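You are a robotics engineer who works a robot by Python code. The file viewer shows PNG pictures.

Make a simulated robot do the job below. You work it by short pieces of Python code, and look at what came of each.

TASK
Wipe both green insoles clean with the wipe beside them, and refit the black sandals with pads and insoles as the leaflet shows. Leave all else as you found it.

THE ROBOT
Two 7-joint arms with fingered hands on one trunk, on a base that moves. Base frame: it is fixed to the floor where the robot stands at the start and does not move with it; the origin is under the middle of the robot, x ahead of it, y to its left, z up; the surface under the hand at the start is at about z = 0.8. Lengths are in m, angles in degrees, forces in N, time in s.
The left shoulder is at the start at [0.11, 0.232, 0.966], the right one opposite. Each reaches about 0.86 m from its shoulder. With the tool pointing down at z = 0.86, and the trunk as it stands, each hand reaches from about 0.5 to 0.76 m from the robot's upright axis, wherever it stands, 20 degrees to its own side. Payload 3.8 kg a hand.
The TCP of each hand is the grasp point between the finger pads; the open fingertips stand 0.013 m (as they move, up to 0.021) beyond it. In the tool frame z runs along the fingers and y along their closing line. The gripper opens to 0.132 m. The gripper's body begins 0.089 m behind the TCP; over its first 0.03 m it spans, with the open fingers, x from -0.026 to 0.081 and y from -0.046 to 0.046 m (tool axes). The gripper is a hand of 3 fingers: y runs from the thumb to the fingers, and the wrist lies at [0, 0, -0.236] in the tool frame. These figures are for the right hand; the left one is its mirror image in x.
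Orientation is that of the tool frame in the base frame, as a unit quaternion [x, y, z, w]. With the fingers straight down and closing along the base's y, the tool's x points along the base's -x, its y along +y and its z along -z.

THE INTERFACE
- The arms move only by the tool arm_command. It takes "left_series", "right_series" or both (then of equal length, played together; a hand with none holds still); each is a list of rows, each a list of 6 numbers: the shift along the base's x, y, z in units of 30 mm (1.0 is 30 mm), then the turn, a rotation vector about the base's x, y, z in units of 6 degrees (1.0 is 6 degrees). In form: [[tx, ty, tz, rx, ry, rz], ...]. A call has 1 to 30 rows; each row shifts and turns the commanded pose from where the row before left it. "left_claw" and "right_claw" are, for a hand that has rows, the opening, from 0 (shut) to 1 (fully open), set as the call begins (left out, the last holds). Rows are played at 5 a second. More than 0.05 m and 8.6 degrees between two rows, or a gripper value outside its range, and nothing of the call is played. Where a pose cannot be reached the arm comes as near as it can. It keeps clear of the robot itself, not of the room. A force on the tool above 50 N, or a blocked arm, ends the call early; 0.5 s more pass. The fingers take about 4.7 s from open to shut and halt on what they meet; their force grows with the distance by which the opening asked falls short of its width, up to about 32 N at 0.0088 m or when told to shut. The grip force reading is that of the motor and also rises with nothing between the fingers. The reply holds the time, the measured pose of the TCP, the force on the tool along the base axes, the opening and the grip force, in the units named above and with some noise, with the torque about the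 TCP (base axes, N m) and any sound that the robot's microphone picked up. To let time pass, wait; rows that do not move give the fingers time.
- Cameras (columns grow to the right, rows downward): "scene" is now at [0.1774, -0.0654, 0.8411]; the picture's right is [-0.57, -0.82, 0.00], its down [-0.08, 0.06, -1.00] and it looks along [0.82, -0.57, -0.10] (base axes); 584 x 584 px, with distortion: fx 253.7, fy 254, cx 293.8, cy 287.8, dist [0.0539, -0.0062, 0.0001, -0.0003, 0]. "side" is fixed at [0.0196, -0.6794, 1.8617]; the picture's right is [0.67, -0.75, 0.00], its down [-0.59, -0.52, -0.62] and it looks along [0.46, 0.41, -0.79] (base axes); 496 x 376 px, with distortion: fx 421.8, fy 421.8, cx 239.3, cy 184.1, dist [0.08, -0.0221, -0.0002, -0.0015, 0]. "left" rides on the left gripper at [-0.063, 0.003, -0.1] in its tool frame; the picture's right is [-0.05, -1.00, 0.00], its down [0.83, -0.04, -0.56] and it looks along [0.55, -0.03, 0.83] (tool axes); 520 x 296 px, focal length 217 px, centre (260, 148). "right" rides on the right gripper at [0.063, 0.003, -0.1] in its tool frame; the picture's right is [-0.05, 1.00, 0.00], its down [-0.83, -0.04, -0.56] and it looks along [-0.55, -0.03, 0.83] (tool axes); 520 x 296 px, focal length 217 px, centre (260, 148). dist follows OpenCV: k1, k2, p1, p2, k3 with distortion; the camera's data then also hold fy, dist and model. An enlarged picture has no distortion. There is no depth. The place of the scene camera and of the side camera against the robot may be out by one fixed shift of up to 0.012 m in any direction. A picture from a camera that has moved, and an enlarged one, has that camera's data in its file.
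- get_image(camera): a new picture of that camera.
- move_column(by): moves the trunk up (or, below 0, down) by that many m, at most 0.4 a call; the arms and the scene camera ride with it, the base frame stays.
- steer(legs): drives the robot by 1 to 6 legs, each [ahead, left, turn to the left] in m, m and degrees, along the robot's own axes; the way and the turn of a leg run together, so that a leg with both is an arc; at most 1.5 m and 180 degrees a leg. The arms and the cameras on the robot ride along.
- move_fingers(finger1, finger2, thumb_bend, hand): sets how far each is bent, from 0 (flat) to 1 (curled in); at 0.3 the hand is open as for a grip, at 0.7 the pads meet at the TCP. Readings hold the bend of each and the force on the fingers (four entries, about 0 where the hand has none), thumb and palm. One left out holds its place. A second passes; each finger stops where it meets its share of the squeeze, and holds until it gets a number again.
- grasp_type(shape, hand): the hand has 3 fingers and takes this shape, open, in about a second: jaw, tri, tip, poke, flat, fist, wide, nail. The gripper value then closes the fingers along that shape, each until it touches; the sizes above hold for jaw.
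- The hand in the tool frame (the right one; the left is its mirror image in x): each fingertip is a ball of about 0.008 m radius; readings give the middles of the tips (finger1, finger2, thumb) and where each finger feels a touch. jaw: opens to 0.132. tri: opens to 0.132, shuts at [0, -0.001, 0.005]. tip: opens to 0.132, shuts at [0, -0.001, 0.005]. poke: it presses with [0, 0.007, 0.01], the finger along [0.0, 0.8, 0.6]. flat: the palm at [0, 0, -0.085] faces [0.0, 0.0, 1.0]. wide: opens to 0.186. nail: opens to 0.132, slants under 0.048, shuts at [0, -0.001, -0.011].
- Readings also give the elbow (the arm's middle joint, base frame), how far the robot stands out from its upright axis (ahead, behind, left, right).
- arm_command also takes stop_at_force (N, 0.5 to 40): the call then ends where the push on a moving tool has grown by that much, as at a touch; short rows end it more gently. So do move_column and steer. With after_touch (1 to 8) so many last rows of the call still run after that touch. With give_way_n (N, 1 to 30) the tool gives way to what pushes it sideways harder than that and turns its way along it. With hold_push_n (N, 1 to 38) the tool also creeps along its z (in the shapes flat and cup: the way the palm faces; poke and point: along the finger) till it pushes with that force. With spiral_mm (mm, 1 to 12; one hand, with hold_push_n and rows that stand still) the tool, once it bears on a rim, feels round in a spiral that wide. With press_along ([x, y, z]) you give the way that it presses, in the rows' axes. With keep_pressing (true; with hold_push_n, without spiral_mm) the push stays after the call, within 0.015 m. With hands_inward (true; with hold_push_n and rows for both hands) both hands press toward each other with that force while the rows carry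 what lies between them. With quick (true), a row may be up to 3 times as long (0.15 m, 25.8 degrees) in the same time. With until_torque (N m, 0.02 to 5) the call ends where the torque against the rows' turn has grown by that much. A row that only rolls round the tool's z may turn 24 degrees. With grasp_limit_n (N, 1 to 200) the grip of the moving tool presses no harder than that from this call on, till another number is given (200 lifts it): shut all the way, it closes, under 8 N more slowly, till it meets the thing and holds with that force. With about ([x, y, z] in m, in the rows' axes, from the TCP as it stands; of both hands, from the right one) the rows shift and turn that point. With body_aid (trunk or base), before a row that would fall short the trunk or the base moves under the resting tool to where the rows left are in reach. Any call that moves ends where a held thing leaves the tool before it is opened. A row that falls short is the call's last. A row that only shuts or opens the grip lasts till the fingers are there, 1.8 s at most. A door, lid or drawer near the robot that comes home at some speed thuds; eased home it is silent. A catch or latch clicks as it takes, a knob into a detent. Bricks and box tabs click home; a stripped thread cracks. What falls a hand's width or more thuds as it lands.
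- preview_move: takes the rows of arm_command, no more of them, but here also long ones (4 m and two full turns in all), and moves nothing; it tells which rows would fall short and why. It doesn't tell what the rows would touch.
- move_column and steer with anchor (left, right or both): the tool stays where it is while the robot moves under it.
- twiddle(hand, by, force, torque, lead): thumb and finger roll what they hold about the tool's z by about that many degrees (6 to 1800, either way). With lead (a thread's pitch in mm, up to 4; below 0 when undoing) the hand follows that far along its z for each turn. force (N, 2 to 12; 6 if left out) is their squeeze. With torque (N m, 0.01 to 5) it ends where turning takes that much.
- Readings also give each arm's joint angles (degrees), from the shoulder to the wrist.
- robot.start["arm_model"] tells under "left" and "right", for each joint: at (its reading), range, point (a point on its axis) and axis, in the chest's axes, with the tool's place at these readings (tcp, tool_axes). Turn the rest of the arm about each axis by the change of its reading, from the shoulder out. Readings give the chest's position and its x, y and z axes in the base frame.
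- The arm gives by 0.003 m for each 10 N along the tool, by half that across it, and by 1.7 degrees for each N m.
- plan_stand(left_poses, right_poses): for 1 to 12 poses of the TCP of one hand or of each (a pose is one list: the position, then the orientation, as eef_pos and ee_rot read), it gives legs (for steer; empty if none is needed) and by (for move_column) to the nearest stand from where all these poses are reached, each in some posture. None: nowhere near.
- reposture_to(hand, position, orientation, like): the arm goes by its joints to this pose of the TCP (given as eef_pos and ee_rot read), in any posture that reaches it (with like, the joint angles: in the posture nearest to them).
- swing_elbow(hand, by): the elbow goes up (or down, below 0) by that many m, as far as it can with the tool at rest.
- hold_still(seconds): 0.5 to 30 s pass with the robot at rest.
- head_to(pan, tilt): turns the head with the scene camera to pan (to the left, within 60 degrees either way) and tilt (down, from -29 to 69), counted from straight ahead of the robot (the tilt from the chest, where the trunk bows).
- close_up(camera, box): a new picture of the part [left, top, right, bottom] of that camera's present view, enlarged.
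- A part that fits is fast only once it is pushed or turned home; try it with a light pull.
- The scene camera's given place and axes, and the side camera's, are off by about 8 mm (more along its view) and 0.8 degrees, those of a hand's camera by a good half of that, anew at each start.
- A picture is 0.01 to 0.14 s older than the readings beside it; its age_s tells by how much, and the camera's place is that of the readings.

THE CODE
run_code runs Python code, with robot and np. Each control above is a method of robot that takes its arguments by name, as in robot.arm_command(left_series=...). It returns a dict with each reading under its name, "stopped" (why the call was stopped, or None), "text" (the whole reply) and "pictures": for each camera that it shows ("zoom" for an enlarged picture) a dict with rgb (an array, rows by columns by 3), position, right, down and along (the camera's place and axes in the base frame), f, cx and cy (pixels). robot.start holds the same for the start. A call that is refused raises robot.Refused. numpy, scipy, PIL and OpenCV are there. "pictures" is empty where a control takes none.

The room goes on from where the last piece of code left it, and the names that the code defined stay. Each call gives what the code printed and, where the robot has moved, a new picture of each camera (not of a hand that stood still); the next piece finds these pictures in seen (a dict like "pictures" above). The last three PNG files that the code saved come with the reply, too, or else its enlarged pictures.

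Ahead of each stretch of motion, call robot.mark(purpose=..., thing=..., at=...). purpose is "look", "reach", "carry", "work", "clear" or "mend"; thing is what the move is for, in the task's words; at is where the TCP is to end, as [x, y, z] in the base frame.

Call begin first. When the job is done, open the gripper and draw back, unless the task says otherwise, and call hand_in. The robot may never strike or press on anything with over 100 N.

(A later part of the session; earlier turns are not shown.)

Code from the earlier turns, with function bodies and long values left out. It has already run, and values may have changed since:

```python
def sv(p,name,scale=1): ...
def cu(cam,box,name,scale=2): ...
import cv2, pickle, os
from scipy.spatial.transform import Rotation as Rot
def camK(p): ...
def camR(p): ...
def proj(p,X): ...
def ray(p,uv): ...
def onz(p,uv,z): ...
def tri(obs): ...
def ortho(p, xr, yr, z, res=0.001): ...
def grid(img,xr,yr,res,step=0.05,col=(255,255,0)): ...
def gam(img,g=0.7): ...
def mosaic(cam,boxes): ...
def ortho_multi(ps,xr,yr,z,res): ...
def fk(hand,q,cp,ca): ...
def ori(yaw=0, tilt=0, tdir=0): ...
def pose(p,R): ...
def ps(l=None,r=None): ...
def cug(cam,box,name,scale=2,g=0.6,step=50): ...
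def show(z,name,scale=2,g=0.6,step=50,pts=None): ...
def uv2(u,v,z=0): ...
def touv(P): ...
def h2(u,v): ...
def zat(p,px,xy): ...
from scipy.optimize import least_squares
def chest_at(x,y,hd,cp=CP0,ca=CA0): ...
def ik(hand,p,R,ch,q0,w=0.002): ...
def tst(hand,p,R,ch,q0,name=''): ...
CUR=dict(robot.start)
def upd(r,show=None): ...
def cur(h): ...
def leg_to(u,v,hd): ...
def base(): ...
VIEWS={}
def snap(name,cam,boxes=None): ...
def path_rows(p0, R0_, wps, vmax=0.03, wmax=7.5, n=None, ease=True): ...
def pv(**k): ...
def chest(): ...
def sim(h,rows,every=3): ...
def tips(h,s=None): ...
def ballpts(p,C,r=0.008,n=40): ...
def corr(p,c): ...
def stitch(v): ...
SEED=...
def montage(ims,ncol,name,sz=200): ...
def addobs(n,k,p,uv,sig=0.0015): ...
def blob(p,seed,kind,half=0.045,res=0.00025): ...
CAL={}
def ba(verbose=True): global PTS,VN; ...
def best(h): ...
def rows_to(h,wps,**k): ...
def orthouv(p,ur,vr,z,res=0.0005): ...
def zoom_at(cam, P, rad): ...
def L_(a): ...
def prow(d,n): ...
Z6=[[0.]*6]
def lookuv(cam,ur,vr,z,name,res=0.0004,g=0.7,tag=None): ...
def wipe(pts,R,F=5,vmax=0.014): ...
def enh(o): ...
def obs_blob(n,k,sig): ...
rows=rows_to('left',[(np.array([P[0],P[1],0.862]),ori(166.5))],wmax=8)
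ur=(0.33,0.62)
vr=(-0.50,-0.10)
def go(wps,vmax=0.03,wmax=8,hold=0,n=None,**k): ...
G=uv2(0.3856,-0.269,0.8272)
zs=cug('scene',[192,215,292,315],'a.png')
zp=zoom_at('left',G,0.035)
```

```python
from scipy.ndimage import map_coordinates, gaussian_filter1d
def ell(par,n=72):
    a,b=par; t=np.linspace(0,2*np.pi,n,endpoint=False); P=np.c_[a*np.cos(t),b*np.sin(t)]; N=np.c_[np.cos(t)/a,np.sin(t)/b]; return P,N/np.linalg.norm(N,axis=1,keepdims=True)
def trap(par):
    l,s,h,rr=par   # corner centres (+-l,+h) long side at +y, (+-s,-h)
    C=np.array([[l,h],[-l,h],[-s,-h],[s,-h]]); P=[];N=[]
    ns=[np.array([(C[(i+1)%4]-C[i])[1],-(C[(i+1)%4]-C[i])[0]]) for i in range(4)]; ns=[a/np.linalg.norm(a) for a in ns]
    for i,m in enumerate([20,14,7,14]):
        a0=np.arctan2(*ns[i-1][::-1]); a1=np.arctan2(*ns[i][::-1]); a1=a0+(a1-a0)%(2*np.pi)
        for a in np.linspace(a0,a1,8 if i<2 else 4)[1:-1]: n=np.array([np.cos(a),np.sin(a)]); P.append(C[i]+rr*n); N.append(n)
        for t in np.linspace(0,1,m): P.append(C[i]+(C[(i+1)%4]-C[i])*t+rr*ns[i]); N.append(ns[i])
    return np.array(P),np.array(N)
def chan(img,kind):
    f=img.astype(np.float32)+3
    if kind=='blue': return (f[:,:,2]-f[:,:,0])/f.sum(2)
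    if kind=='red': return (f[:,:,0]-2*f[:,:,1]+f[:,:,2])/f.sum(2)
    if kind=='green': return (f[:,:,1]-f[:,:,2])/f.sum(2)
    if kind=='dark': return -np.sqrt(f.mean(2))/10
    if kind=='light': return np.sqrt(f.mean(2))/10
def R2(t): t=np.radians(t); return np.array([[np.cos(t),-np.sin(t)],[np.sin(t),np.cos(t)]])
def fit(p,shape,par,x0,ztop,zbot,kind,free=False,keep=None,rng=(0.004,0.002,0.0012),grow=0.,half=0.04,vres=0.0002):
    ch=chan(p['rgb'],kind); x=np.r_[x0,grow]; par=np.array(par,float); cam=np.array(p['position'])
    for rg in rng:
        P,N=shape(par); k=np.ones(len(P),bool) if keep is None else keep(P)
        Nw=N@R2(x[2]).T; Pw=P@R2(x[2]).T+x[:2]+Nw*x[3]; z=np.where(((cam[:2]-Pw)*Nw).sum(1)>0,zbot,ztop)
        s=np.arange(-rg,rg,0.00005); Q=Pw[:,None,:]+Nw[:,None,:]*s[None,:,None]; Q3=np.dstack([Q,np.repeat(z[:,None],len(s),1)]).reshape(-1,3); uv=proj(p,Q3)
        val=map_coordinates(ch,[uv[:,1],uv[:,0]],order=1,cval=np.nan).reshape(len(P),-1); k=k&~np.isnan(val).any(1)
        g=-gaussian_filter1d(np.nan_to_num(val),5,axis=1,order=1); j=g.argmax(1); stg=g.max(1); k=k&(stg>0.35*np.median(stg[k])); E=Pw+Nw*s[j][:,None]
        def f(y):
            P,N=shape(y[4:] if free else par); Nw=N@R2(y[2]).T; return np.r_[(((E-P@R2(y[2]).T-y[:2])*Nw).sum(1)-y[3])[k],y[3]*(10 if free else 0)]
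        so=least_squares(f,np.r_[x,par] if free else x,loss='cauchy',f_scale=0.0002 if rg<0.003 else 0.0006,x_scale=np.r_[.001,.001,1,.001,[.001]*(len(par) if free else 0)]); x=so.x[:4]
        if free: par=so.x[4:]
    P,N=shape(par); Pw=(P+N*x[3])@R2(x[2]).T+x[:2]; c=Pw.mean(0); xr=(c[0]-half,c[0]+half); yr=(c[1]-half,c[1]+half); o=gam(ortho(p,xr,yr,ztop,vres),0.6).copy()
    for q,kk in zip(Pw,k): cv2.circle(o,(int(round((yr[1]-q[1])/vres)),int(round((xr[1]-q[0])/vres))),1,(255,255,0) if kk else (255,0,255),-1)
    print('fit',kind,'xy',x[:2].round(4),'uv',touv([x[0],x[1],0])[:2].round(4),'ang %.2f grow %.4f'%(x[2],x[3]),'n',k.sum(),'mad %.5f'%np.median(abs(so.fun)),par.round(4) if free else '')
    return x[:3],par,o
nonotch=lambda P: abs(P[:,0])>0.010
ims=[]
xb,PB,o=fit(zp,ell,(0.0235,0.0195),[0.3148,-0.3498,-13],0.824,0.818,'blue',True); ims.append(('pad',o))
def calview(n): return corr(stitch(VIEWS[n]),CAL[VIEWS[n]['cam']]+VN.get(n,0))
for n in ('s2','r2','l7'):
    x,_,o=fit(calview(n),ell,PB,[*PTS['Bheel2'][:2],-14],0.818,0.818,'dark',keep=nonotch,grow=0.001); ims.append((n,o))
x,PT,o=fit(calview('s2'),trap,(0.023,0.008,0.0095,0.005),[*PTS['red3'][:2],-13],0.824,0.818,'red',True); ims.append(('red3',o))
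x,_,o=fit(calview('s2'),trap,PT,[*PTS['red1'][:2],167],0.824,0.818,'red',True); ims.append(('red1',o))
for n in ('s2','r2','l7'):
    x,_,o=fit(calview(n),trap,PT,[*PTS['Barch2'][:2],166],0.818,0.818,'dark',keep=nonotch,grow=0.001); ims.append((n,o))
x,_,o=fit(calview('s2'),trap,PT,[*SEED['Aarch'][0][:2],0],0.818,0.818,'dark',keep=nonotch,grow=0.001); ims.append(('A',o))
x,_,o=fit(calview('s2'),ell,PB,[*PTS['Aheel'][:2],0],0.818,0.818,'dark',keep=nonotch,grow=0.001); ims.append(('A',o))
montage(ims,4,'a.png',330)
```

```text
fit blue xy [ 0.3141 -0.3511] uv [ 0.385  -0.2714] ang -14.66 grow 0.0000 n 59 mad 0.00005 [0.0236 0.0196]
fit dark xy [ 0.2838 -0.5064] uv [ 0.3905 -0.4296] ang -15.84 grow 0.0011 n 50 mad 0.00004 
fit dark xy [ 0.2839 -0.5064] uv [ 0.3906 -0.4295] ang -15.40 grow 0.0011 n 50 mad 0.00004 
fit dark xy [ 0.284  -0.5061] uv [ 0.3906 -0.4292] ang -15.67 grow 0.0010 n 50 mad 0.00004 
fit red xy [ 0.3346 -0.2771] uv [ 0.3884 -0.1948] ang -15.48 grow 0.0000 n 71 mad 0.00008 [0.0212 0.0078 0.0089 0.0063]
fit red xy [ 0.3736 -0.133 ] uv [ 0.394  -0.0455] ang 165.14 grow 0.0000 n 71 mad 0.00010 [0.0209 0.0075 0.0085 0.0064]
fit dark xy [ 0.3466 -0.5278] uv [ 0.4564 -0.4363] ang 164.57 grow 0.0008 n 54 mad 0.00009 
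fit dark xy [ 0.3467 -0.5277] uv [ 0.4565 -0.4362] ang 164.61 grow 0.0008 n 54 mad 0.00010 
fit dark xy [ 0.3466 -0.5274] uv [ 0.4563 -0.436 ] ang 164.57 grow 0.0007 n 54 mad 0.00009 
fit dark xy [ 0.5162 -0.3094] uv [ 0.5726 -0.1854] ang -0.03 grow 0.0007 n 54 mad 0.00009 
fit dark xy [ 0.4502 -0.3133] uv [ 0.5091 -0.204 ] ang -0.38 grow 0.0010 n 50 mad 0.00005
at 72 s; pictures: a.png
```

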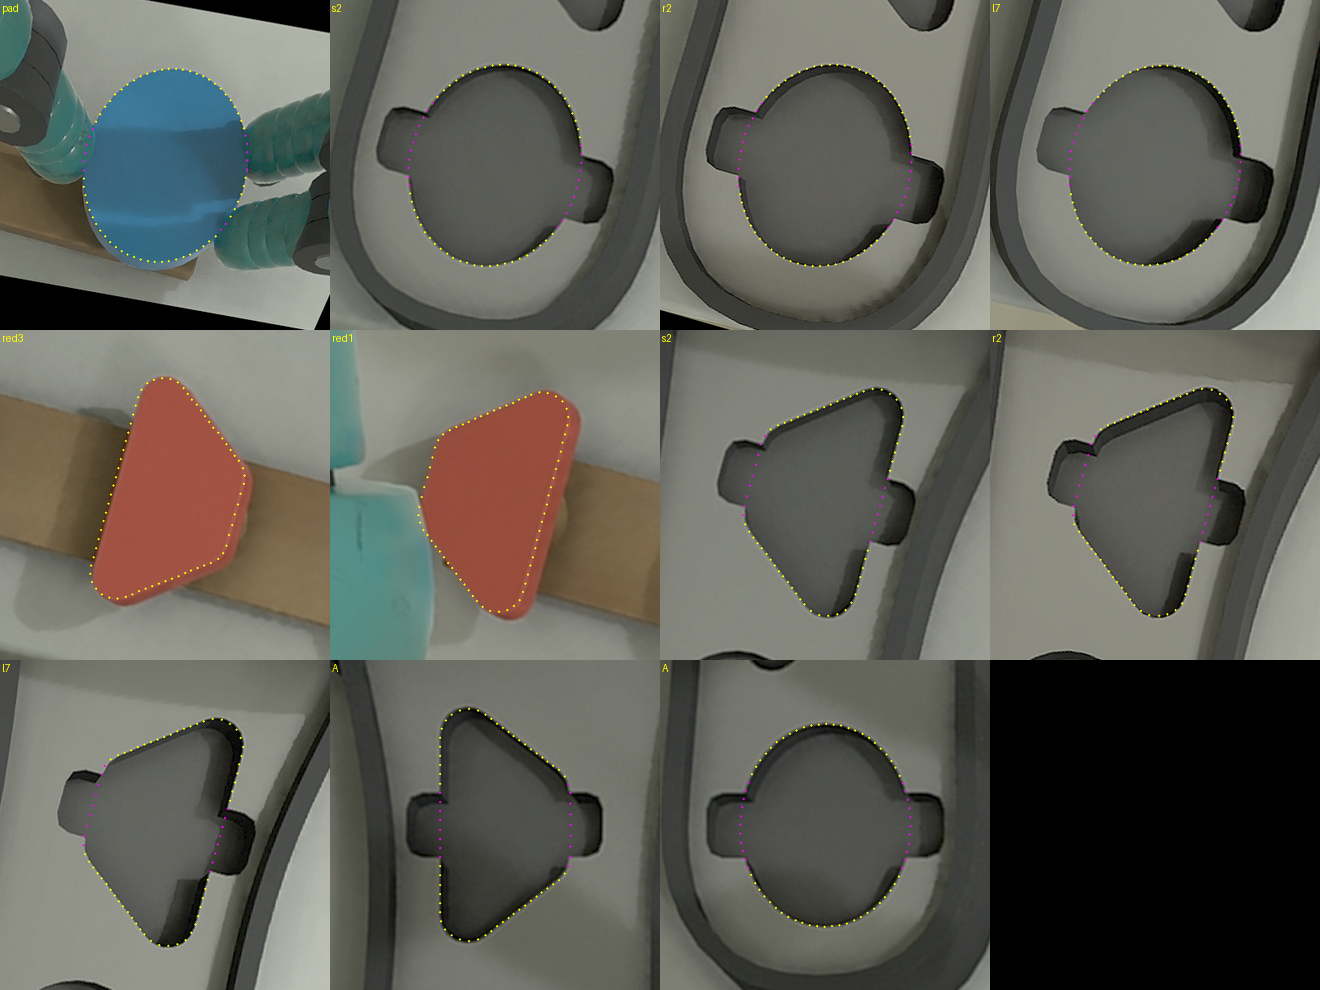

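```python
pg,Rg=best('left'); dz=pg[2]-0.824; off=xb[:2]-pg[:2]; print(off,dz)
T=np.array([*(np.array([0.2839,-0.5063])-off),0.8425])
robot.mark(purpose='carry',thing='blue pad',at=[float(T[0]),float(T[1]),0.838])
up=lambda P,d: np.array(P)+np.array([0,0,d])
mid1=pg+0.12*(T-pg); mid1[2]=0.855; mid2=pg+0.9*(T-pg); mid2[2]=0.855
wps=[(up(pg,0.014),ori(166.5)),(mid1,ori(166.4)),(mid2,ori(166)),(T,ori(165.9))]
pv(left=rows_to('left',wps,vmax=0.022))
r=go(wps,vmax=0.022,hold=1)
zp=zoom_at('left',up(T,-0.015),0.04); show(zp,'b.png',2,0.7)
p,R=best('left'); ims=[]
xb,_,o=fit(zp,ell,PB,[*(p[:2]+off),-15.5],p[2]-dz,p[2]-dz-0.006,'blue'); ims.append(('pad',o))
montage(ims,4,'a.png',330)
```

```text
[-0.0009 -0.0016] 0.003144669965031377
every row is in reach
left fingertips at the last pose, as now bent (base frame): [[0.267, -0.526, 0.837], [0.29, -0.532, 0.837], [0.291, -0.48, 0.838]]
t=74.5 stopped=None
 left pos [ 0.2851 -0.5051  0.8406] uv [ 0.3914 -0.428 ] F [-1.2, -0.9, -0.6] M [0.01, -0.03, 0.0] w 0.0349 ff [3.9, 4.0, 0.0, 0.1, 7.6, 0.1] elbow [ 0.29  -0.146  1.068] q [138.9, 61.8, -82.9, 107.5, -70.5, 89.3, 164.1]
 extra {'left_touch': [[-0.0102, 0.0193, 0.0047], [0.0089, 0.0207, 0.0053], [-0.0003, -0.0188, 0.0042]], "left joints allow a turn about the tool's z of": [340.0, -10.0]}
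  err [ 0.0001 -0.0005 -0.0014] [-0.29  0.18 -0.11]
fit blue xy [ 0.2833 -0.5075] uv [ 0.3902 -0.4308] ang -15.61 grow -0.0000 n 60 mad 0.00010
at 75 s; pictures: scene, left, side, b.png, a.png
```

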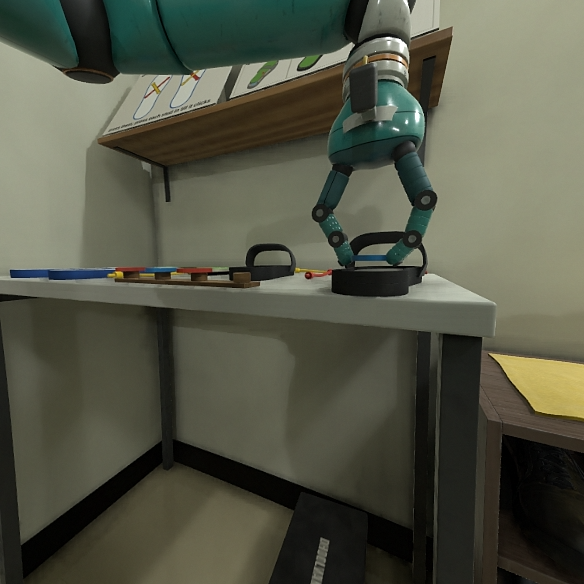

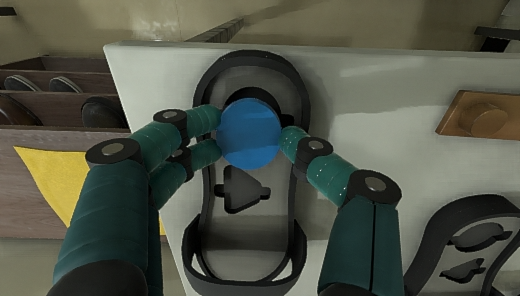

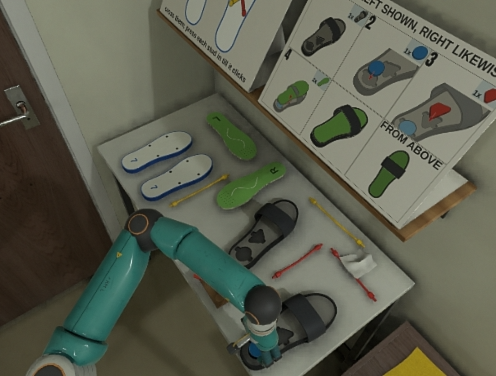

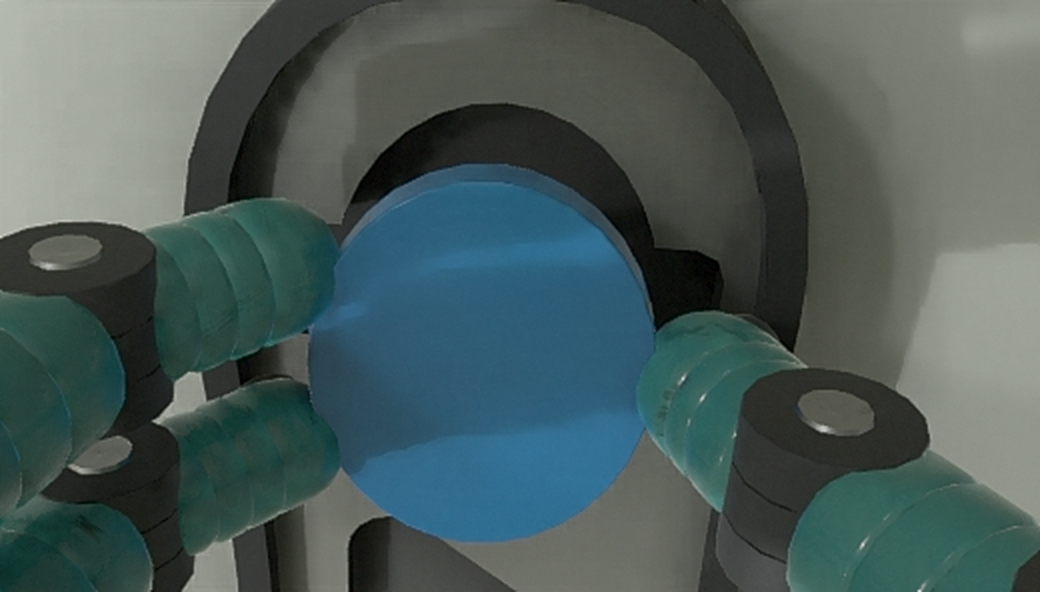

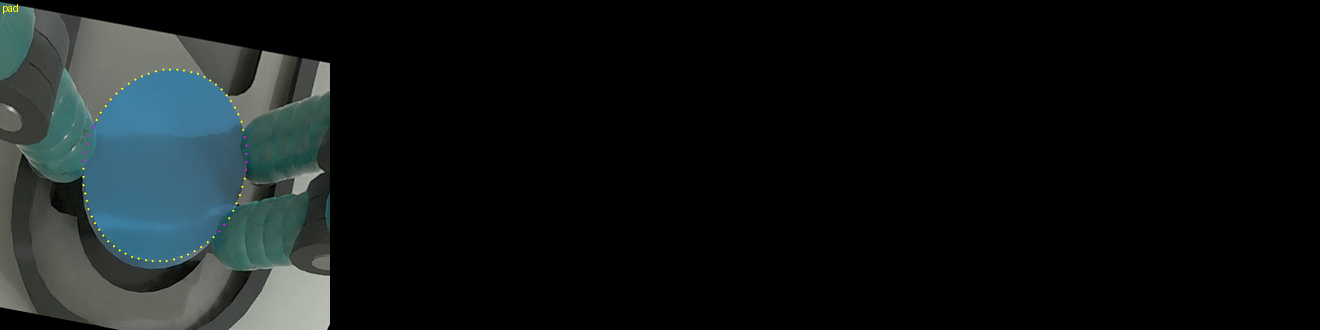

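```python
def fit(p,shape,par,x0,ztop,zbot,kind,free=False,keep=None,rng=(0.004,0.002,0.0012),grow=0.,half=0.04,vres=0.0002,lock=False):
    ch=chan(p['rgb'],kind); x=np.r_[x0,grow]; par=np.array(par,float); cam=np.array(p['position'])
    for rg in rng:
        P,N=shape(par); k=np.ones(len(P),bool) if keep is None else keep(P)
        Nw=N@R2(x[2]).T; Pw=P@R2(x[2]).T+x[:2]+Nw*x[3]; z=np.where(((cam[:2]-Pw)*Nw).sum(1)>0,zbot,ztop)
        s=np.arange(-rg,rg,0.00005); Q=Pw[:,None,:]+Nw[:,None,:]*s[None,:,None]; Q3=np.dstack([Q,np.repeat(z[:,None],len(s),1)]).reshape(-1,3); uv=proj(p,Q3)
        val=map_coordinates(ch,[uv[:,1],uv[:,0]],order=1,cval=np.nan).reshape(len(P),-1); k=k&~np.isnan(val).any(1)
        g=-gaussian_filter1d(np.nan_to_num(val),5,axis=1,order=1); j=g.argmax(1); stg=g.max(1); k=k&(stg>0.35*np.median(stg[k])); E=Pw+Nw*s[j][:,None]
        def f(y):
            P,N=shape(y[4:] if free else par); Nw=N@R2(y[2]).T; return np.r_[(((E-P@R2(y[2]).T-y[:2])*Nw).sum(1)-y[3])[k],[(y[3]-grow)*(3 if (free or lock) else 0),(y[2]-x0[2])*(0.001 if lock else 0)]*20]
        so=least_squares(f,np.r_[x,par] if free else x,loss='cauchy',f_scale=0.0002 if rg<0.003 else 0.0006,x_scale=np.r_[.001,.001,1,.001,[.001]*(len(par) if free else 0)]); x=so.x[:4]
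        if free: par=so.x[4:]
    P,N=shape(par); Pw=(P+N*x[3])@R2(x[2]).T+x[:2]; c=Pw.mean(0); xr=(c[0]-half,c[0]+half); yr=(c[1]-half,c[1]+half); o=gam(ortho(p,xr,yr,np.mean(ztop),vres),0.6).copy()
    for q,kk in zip(Pw,k): cv2.circle(o,(int(round((yr[1]-q[1])/vres)),int(round((xr[1]-q[0])/vres))),1,(255,255,0) if kk else (255,0,255),-1)
    print('fit',kind,'xy',x[:2].round(4),'uv',touv([x[0],x[1],0])[:2].round(4),'ang %.2f grow %.4f'%(x[2],x[3]),'n',k.sum(),'mad %.5f'%np.median(abs(so.fun[:-40])),par.round(4) if free else '')
    return x[:3],par,o
xp,_,o=fit(zp,ell,PB,[0.2839,-0.5063,-15.5],0.818,0.818,'dark',keep=lambda P:P[:,0]<-0.009,grow=0.0011,lock=True); ims.append(('pocket',o))
za=zoom_at('left',PTS['Barch2'],0.035)
xa,_,o=fit(za,trap,PT,[0.3466,-0.5276,164.57],0.818,0.818,'dark',keep=lambda P:(abs(P[:,0])>0.01)&(P[:,0]>-0.02),grow=0.0008); ims.append(('arch',o))
montage(ims,4,'a.png',330); print(xp-xb)
cug('scene',[325,215,425,315],'b.png')
```

```text
fit dark xy [ 0.283  -0.5068] uv [ 0.3898 -0.4301] ang -15.50 grow 0.0011 n 27 mad 0.00005 
fit dark xy [ 0.3449 -0.5275] uv [ 0.4547 -0.4364] ang 164.80 grow 0.0006 n 40 mad 0.00006 
[-0.0003  0.0007  0.1138]
at 75 s; pictures: a.png, b.png
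```

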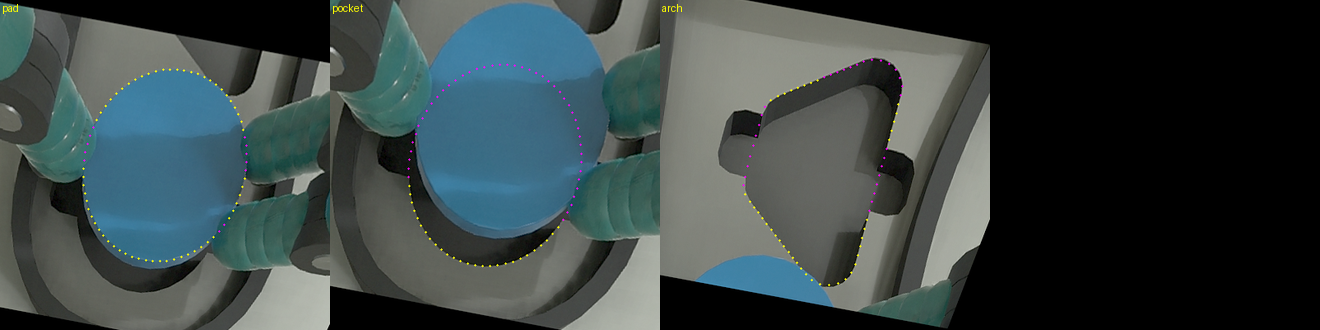

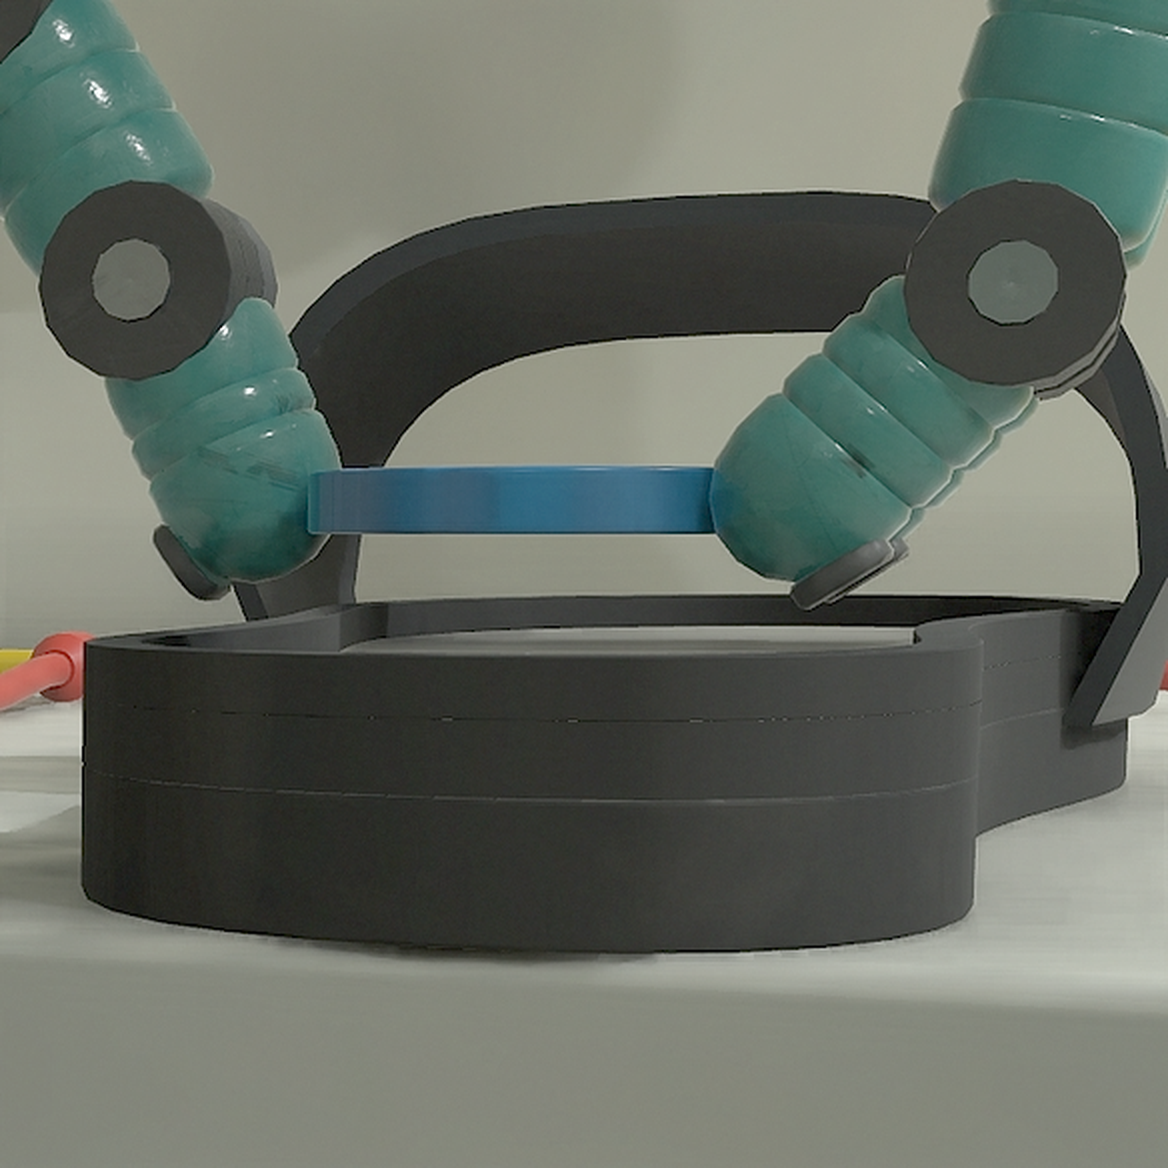

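```python
def rel(d,n=2,hold=0,rot=(0,0,0),**k):
    rows=[L_(np.r_[np.array(d)/n/0.03,np.array(rot)/n/6])]*n+Z6*hold
    return upd(robot.arm_command(left_series=rows,**k),['left'])
r=rel(uv2(0,0.0007,-0.0055),2,1)
p,R=best('left'); zp=zoom_at('left',up(p,-0.012),0.04)
xb,_,o=fit(zp,ell,PB,[*(p[:2]+off),-15.5],p[2]-dz,p[2]-dz-0.006,'blue')
xp,_,o=fit(zp,ell,PB,[0.2839,-0.5063,-15.5],0.8175,0.8175,'dark',keep=lambda P:P[:,0]<-0.012,grow=0.0011,lock=True,rng=(0.002,0.001)); print(p,xp-xb)
cug('scene',[325,215,425,315],'b.png')
if np.linalg.norm((xp-xb)[:2])<0.0007:
    robot.mark(purpose='clear',thing='blue pad',at=L_(up(p,0.025)))
    r=upd(robot.arm_command(left_series=Z6,left_claw=0.302),['left'])
    zp=zoom_at('left',up(p,-0.012),0.04); show(zp,'a.png',2,0.7)
    cug('scene',[325,215,425,315],'c.png')
```

```text
t=75.2 stopped=None
 left pos [ 0.2847 -0.5039  0.8367] uv [ 0.3908 -0.4269] F [-0.3, 0.4, -0.5] M [0.06, -0.03, -0.01] w 0.0349 ff [3.8, 3.9, 0.0, 0.0, 7.7, 0.0] elbow [ 0.288 -0.144  1.066] q [138.4, 62.1, -83.1, 108.1, -70.9, 88.9, 164.3]
 extra {'left_touch': [[-0.0102, 0.0191, 0.006], [0.0088, 0.0196, 0.0057], [-0.0001, -0.0191, 0.004]], "left joints allow a turn about the tool's z of": [340.0, -10.0]}
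fit blue xy [ 0.2836 -0.5057] uv [ 0.3901 -0.4289] ang -13.64 grow -0.0001 n 60 mad 0.00009 
fit dark xy [ 0.284  -0.5066] uv [ 0.3907 -0.4298] ang -15.50 grow 0.0011 n 23 mad 0.00005 
[ 0.2844 -0.5036  0.8366] [ 0.0004 -0.001  -1.8598]
at 75 s; pictures: scene, left, side, b.png
```

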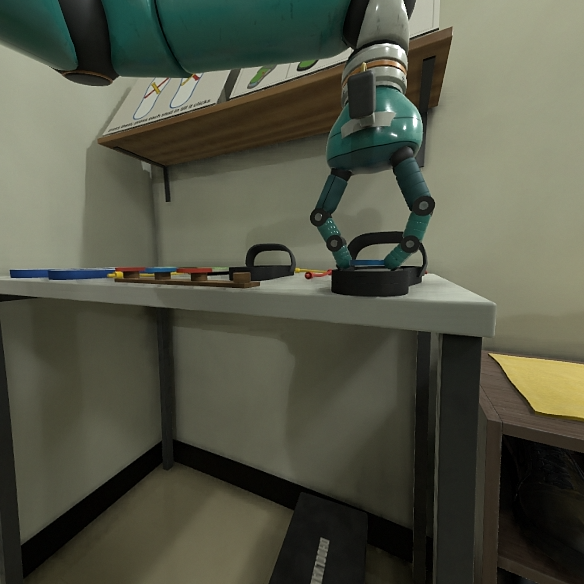

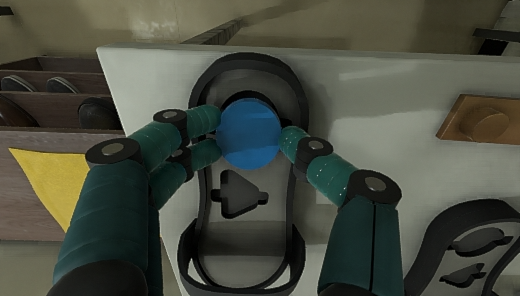

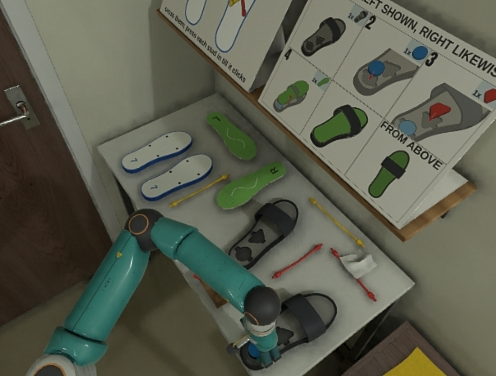

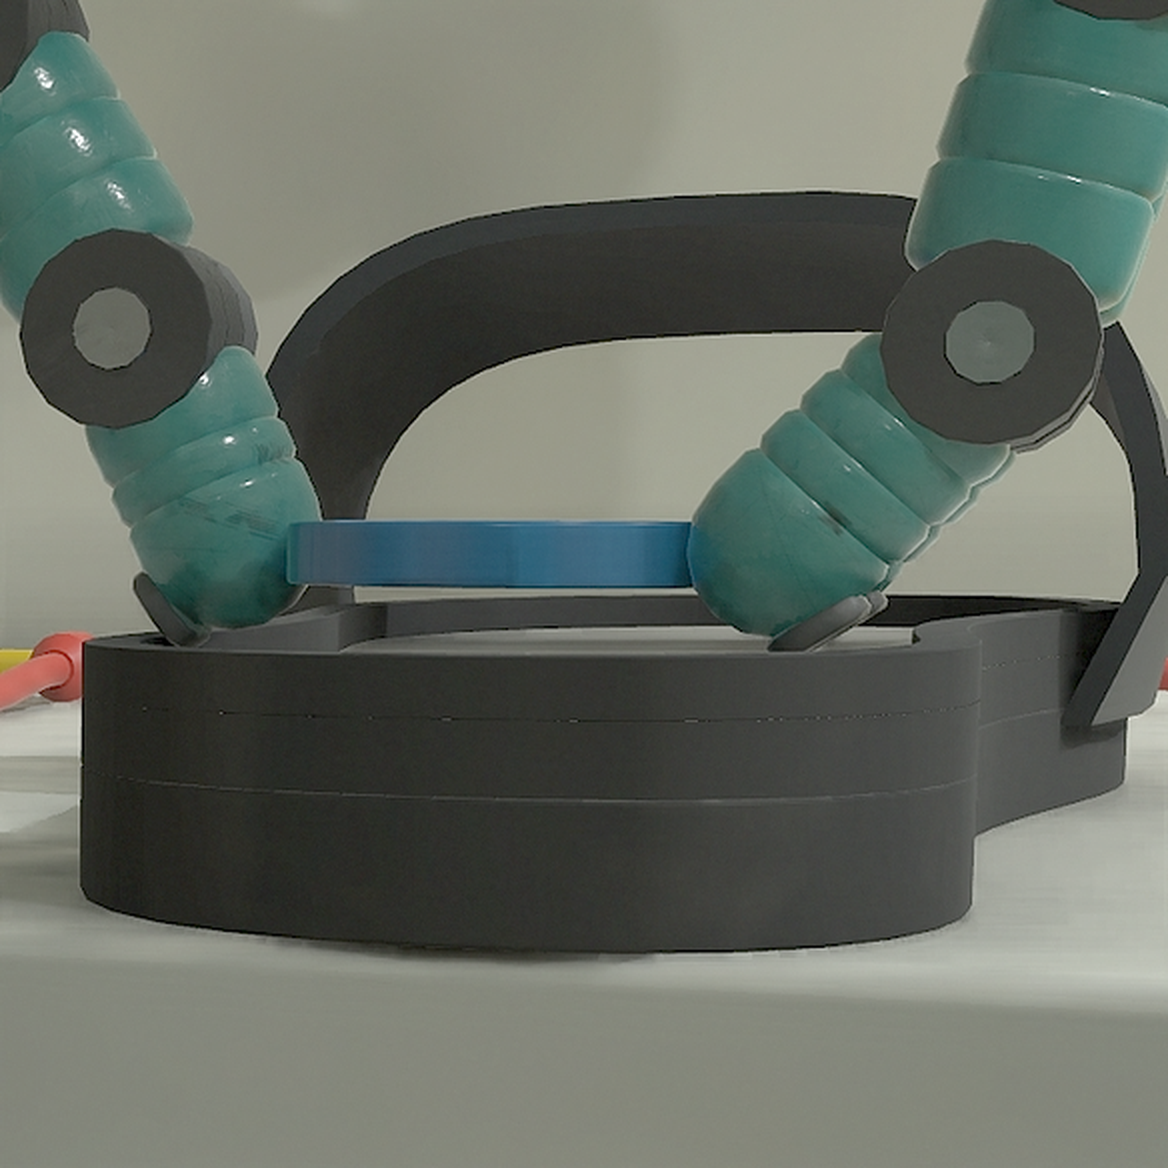

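```python
robot.mark(purpose='carry',thing='blue pad',at=L_(p))
r=rel(uv2(0.0004,-0.0009,-0.0005),1,1)
p,R=best('left'); zp=zoom_at('left',up(p,-0.012),0.04)
xb,_,o=fit(zp,ell,PB,[*(p[:2]+off),-15.5],p[2]-dz,p[2]-dz-0.006,'blue')
xp,_,o=fit(zp,ell,PB,[0.2839,-0.5063,-15.5],0.8175,0.8175,'dark',keep=lambda P:P[:,0]<-0.012,grow=0.0011,lock=True,rng=(0.002,0.001)); print(p,xp-xb)
cug('scene',[325,215,425,315],'b.png',1)
if np.linalg.norm((xp-xb)[:2])<0.0007:
    robot.mark(purpose='clear',thing='blue pad',at=L_(up(p,0.025)))
    r=upd(robot.arm_command(left_series=Z6,left_claw=0.302),['left'])
    zp=zoom_at('left',up(p,-0.012),0.04); show(zp,'a.png',2,0.7)
    cug('scene',[325,215,425,315],'c.png',1)
```

```text
t=75.7 stopped=None
 left pos [ 0.2846 -0.5058  0.8368] uv [ 0.3911 -0.4288] F [-0.2, -0.7, -0.3] M [0.0, 0.0, -0.01] w 0.0349 ff [3.9, 3.7, 0.1, 0.0, 7.7, 0.0] elbow [ 0.286 -0.145  1.067] q [138.4, 61.9, -83.1, 107.9, -70.9, 88.9, 164.3]
 extra {'left_touch': [[-0.0095, 0.0194, 0.0048], [0.0089, 0.0204, 0.0052], [-0.0004, -0.0189, 0.0042]], "left joints allow a turn about the tool's z of": [340.0, -10.0]}
fit blue xy [ 0.284  -0.5074] uv [ 0.3909 -0.4305] ang -14.15 grow -0.0001 n 60 mad 0.00007 
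fit dark xy [ 0.2843 -0.5077] uv [ 0.3913 -0.4308] ang -15.50 grow 0.0011 n 23 mad 0.00003 
[ 0.2845 -0.5051  0.8367] [ 0.0003 -0.0003 -1.3472]
t=76.5 stopped=None
 left pos [ 0.2845 -0.5061  0.837 ] uv [ 0.3911 -0.4291] F [0.2, -0.4, 0.5] M [0.01, -0.03, 0.0] w 0.0384 ff [0.0, 0.0, 0.0, 0.0, 0.4, 0.1] elbow [ 0.286 -0.145  1.067] q [138.4, 61.9, -83.1, 107.9, -70.9, 88.8, 164.3]
 extra {'left_mean force': [-0.11, -0.06, 0.03], 'left_touch': [None, None, [-0.005, -0.0322, 0.0132]], 'right_mean force': [0.38, -0.2, -0.08], "left joints allow a turn about the tool's z of": [340.0, -10.0]}
at 77 s; pictures: scene, left, side, b.png, a.png, c.png
```

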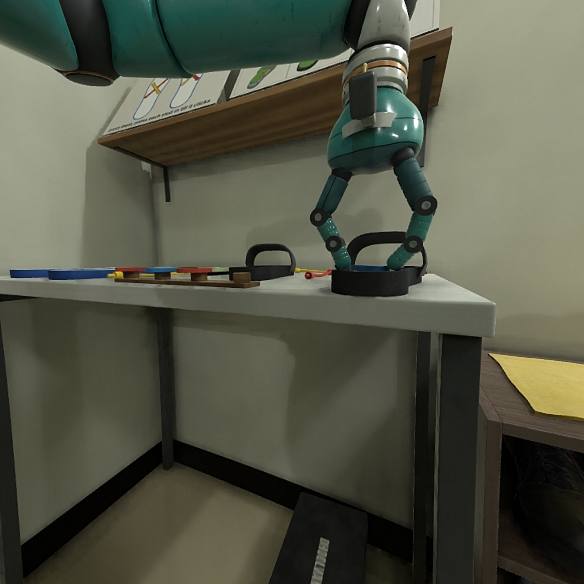

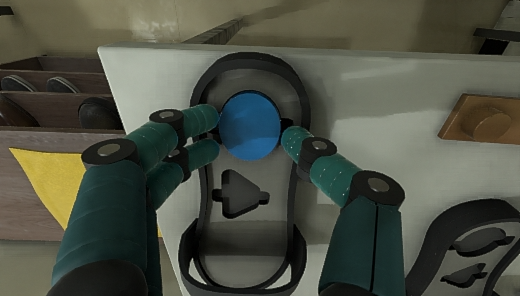

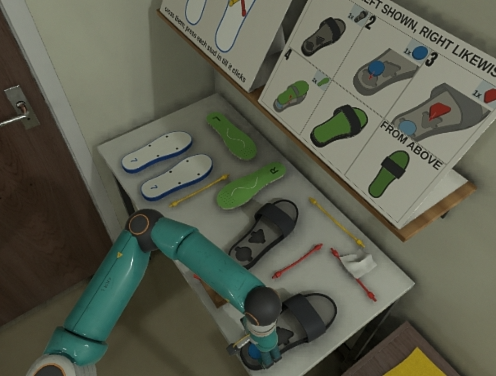

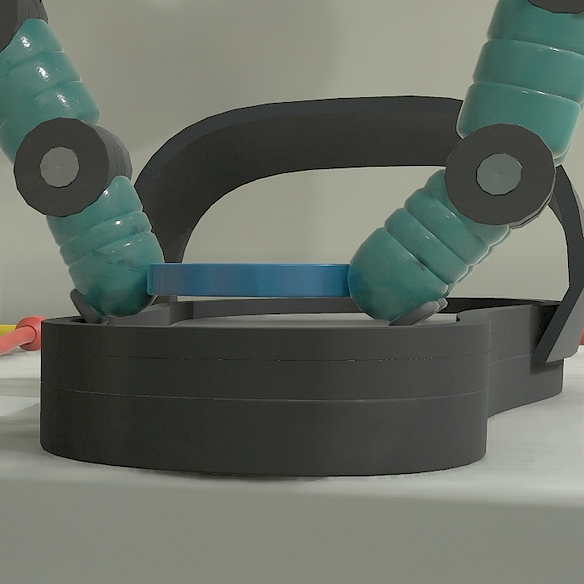

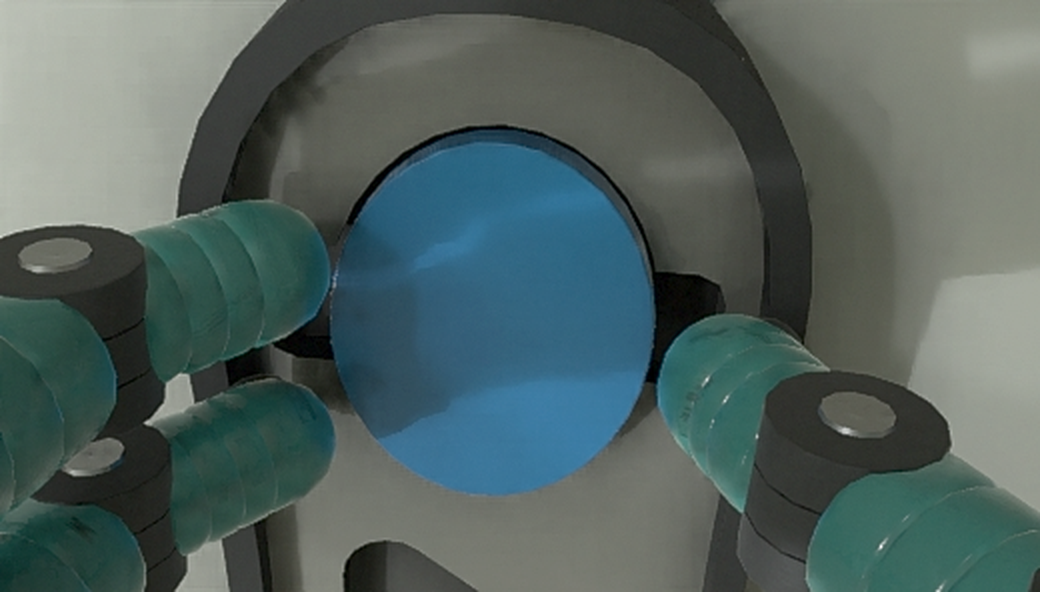

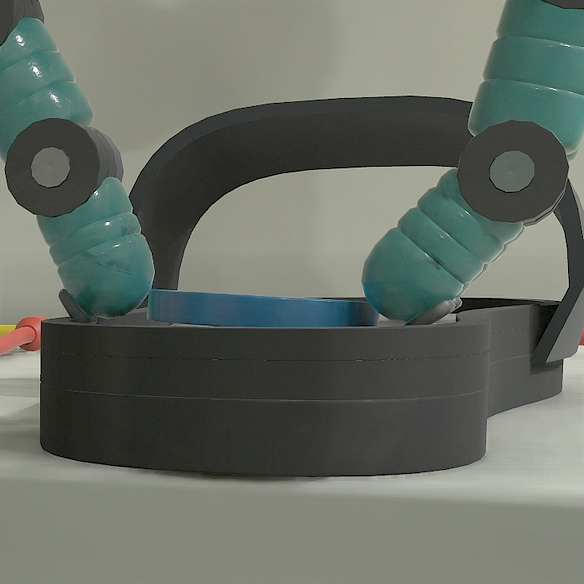

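```python
zp=zoom_at('left',up(p,-0.012),0.04); show(zp,'a.png',2,0.7)
cug('scene',[325,215,425,315],'c.png',2)
```

```text
at 77 s; pictures: a.png, c.png
```

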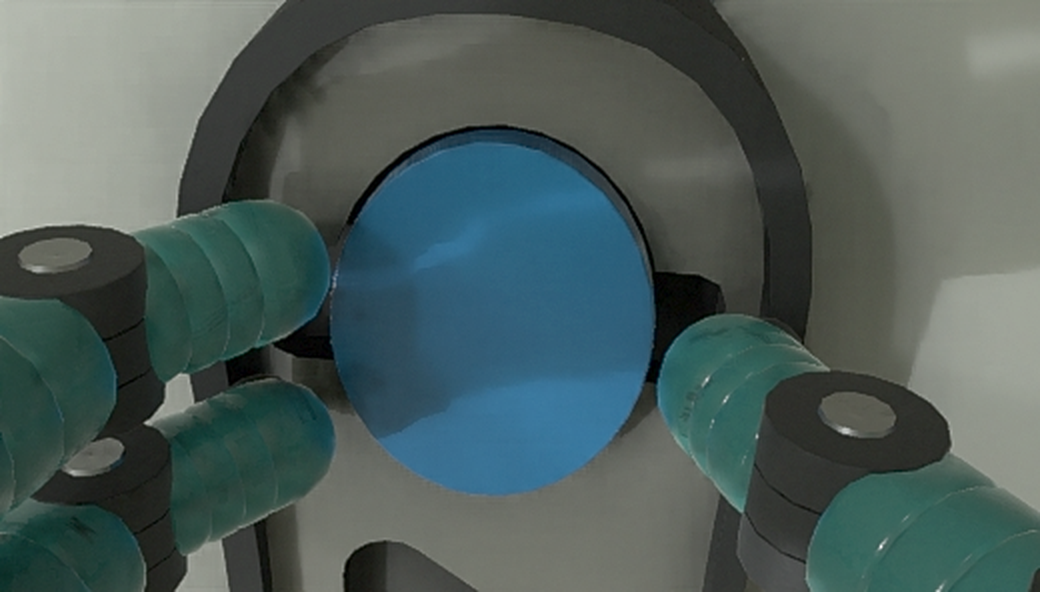

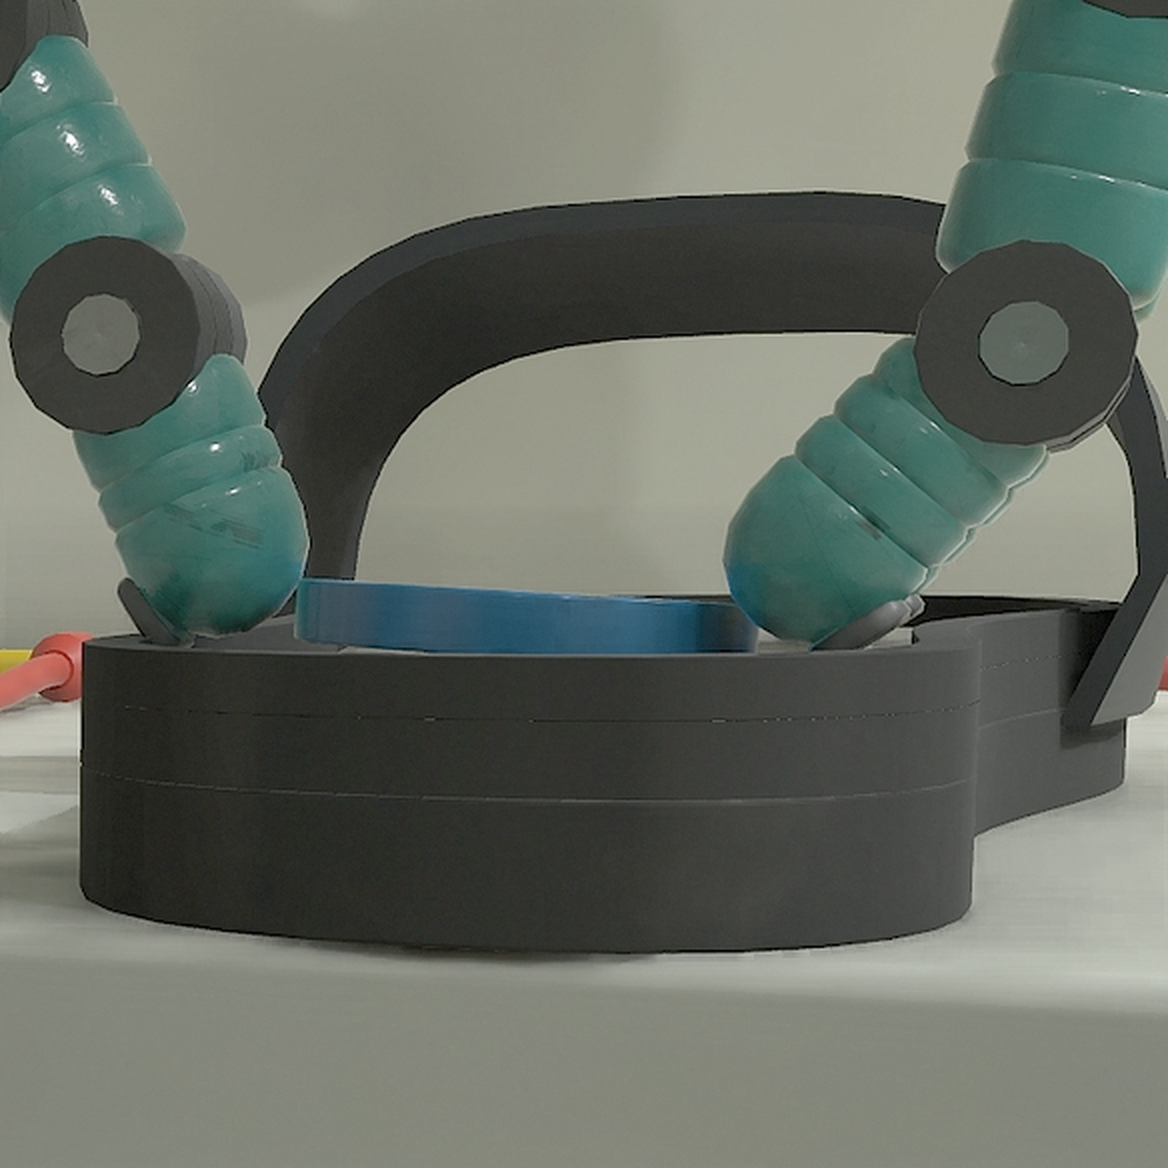

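```python
r=rel(uv2(0,0,0.022),3,0)
zp=zoom_at('left',[0.2839,-0.5063,0.818],0.04); show(zp,'a.png',2,0.7)
cug('scene',[325,215,425,315],'c.png',1)
```

```text
t=77.6 stopped=None
 left pos [ 0.2843 -0.5055  0.8594] uv [ 0.3907 -0.4286] F [0.4, -0.5, 0.4] M [0.0, 0.04, 0.01] w 0.0399 ff [0.0, 0.0, 0.0, 0.0, 0.0, 0.0] elbow [ 0.29  -0.147  1.076] q [140.2, 62.0, -81.8, 106.4, -68.9, 91.3, 163.7]
 extra {"left joints allow a turn about the tool's z of": [340.0, -10.0]}
at 78 s; pictures: scene, left, side, a.png, c.png
```

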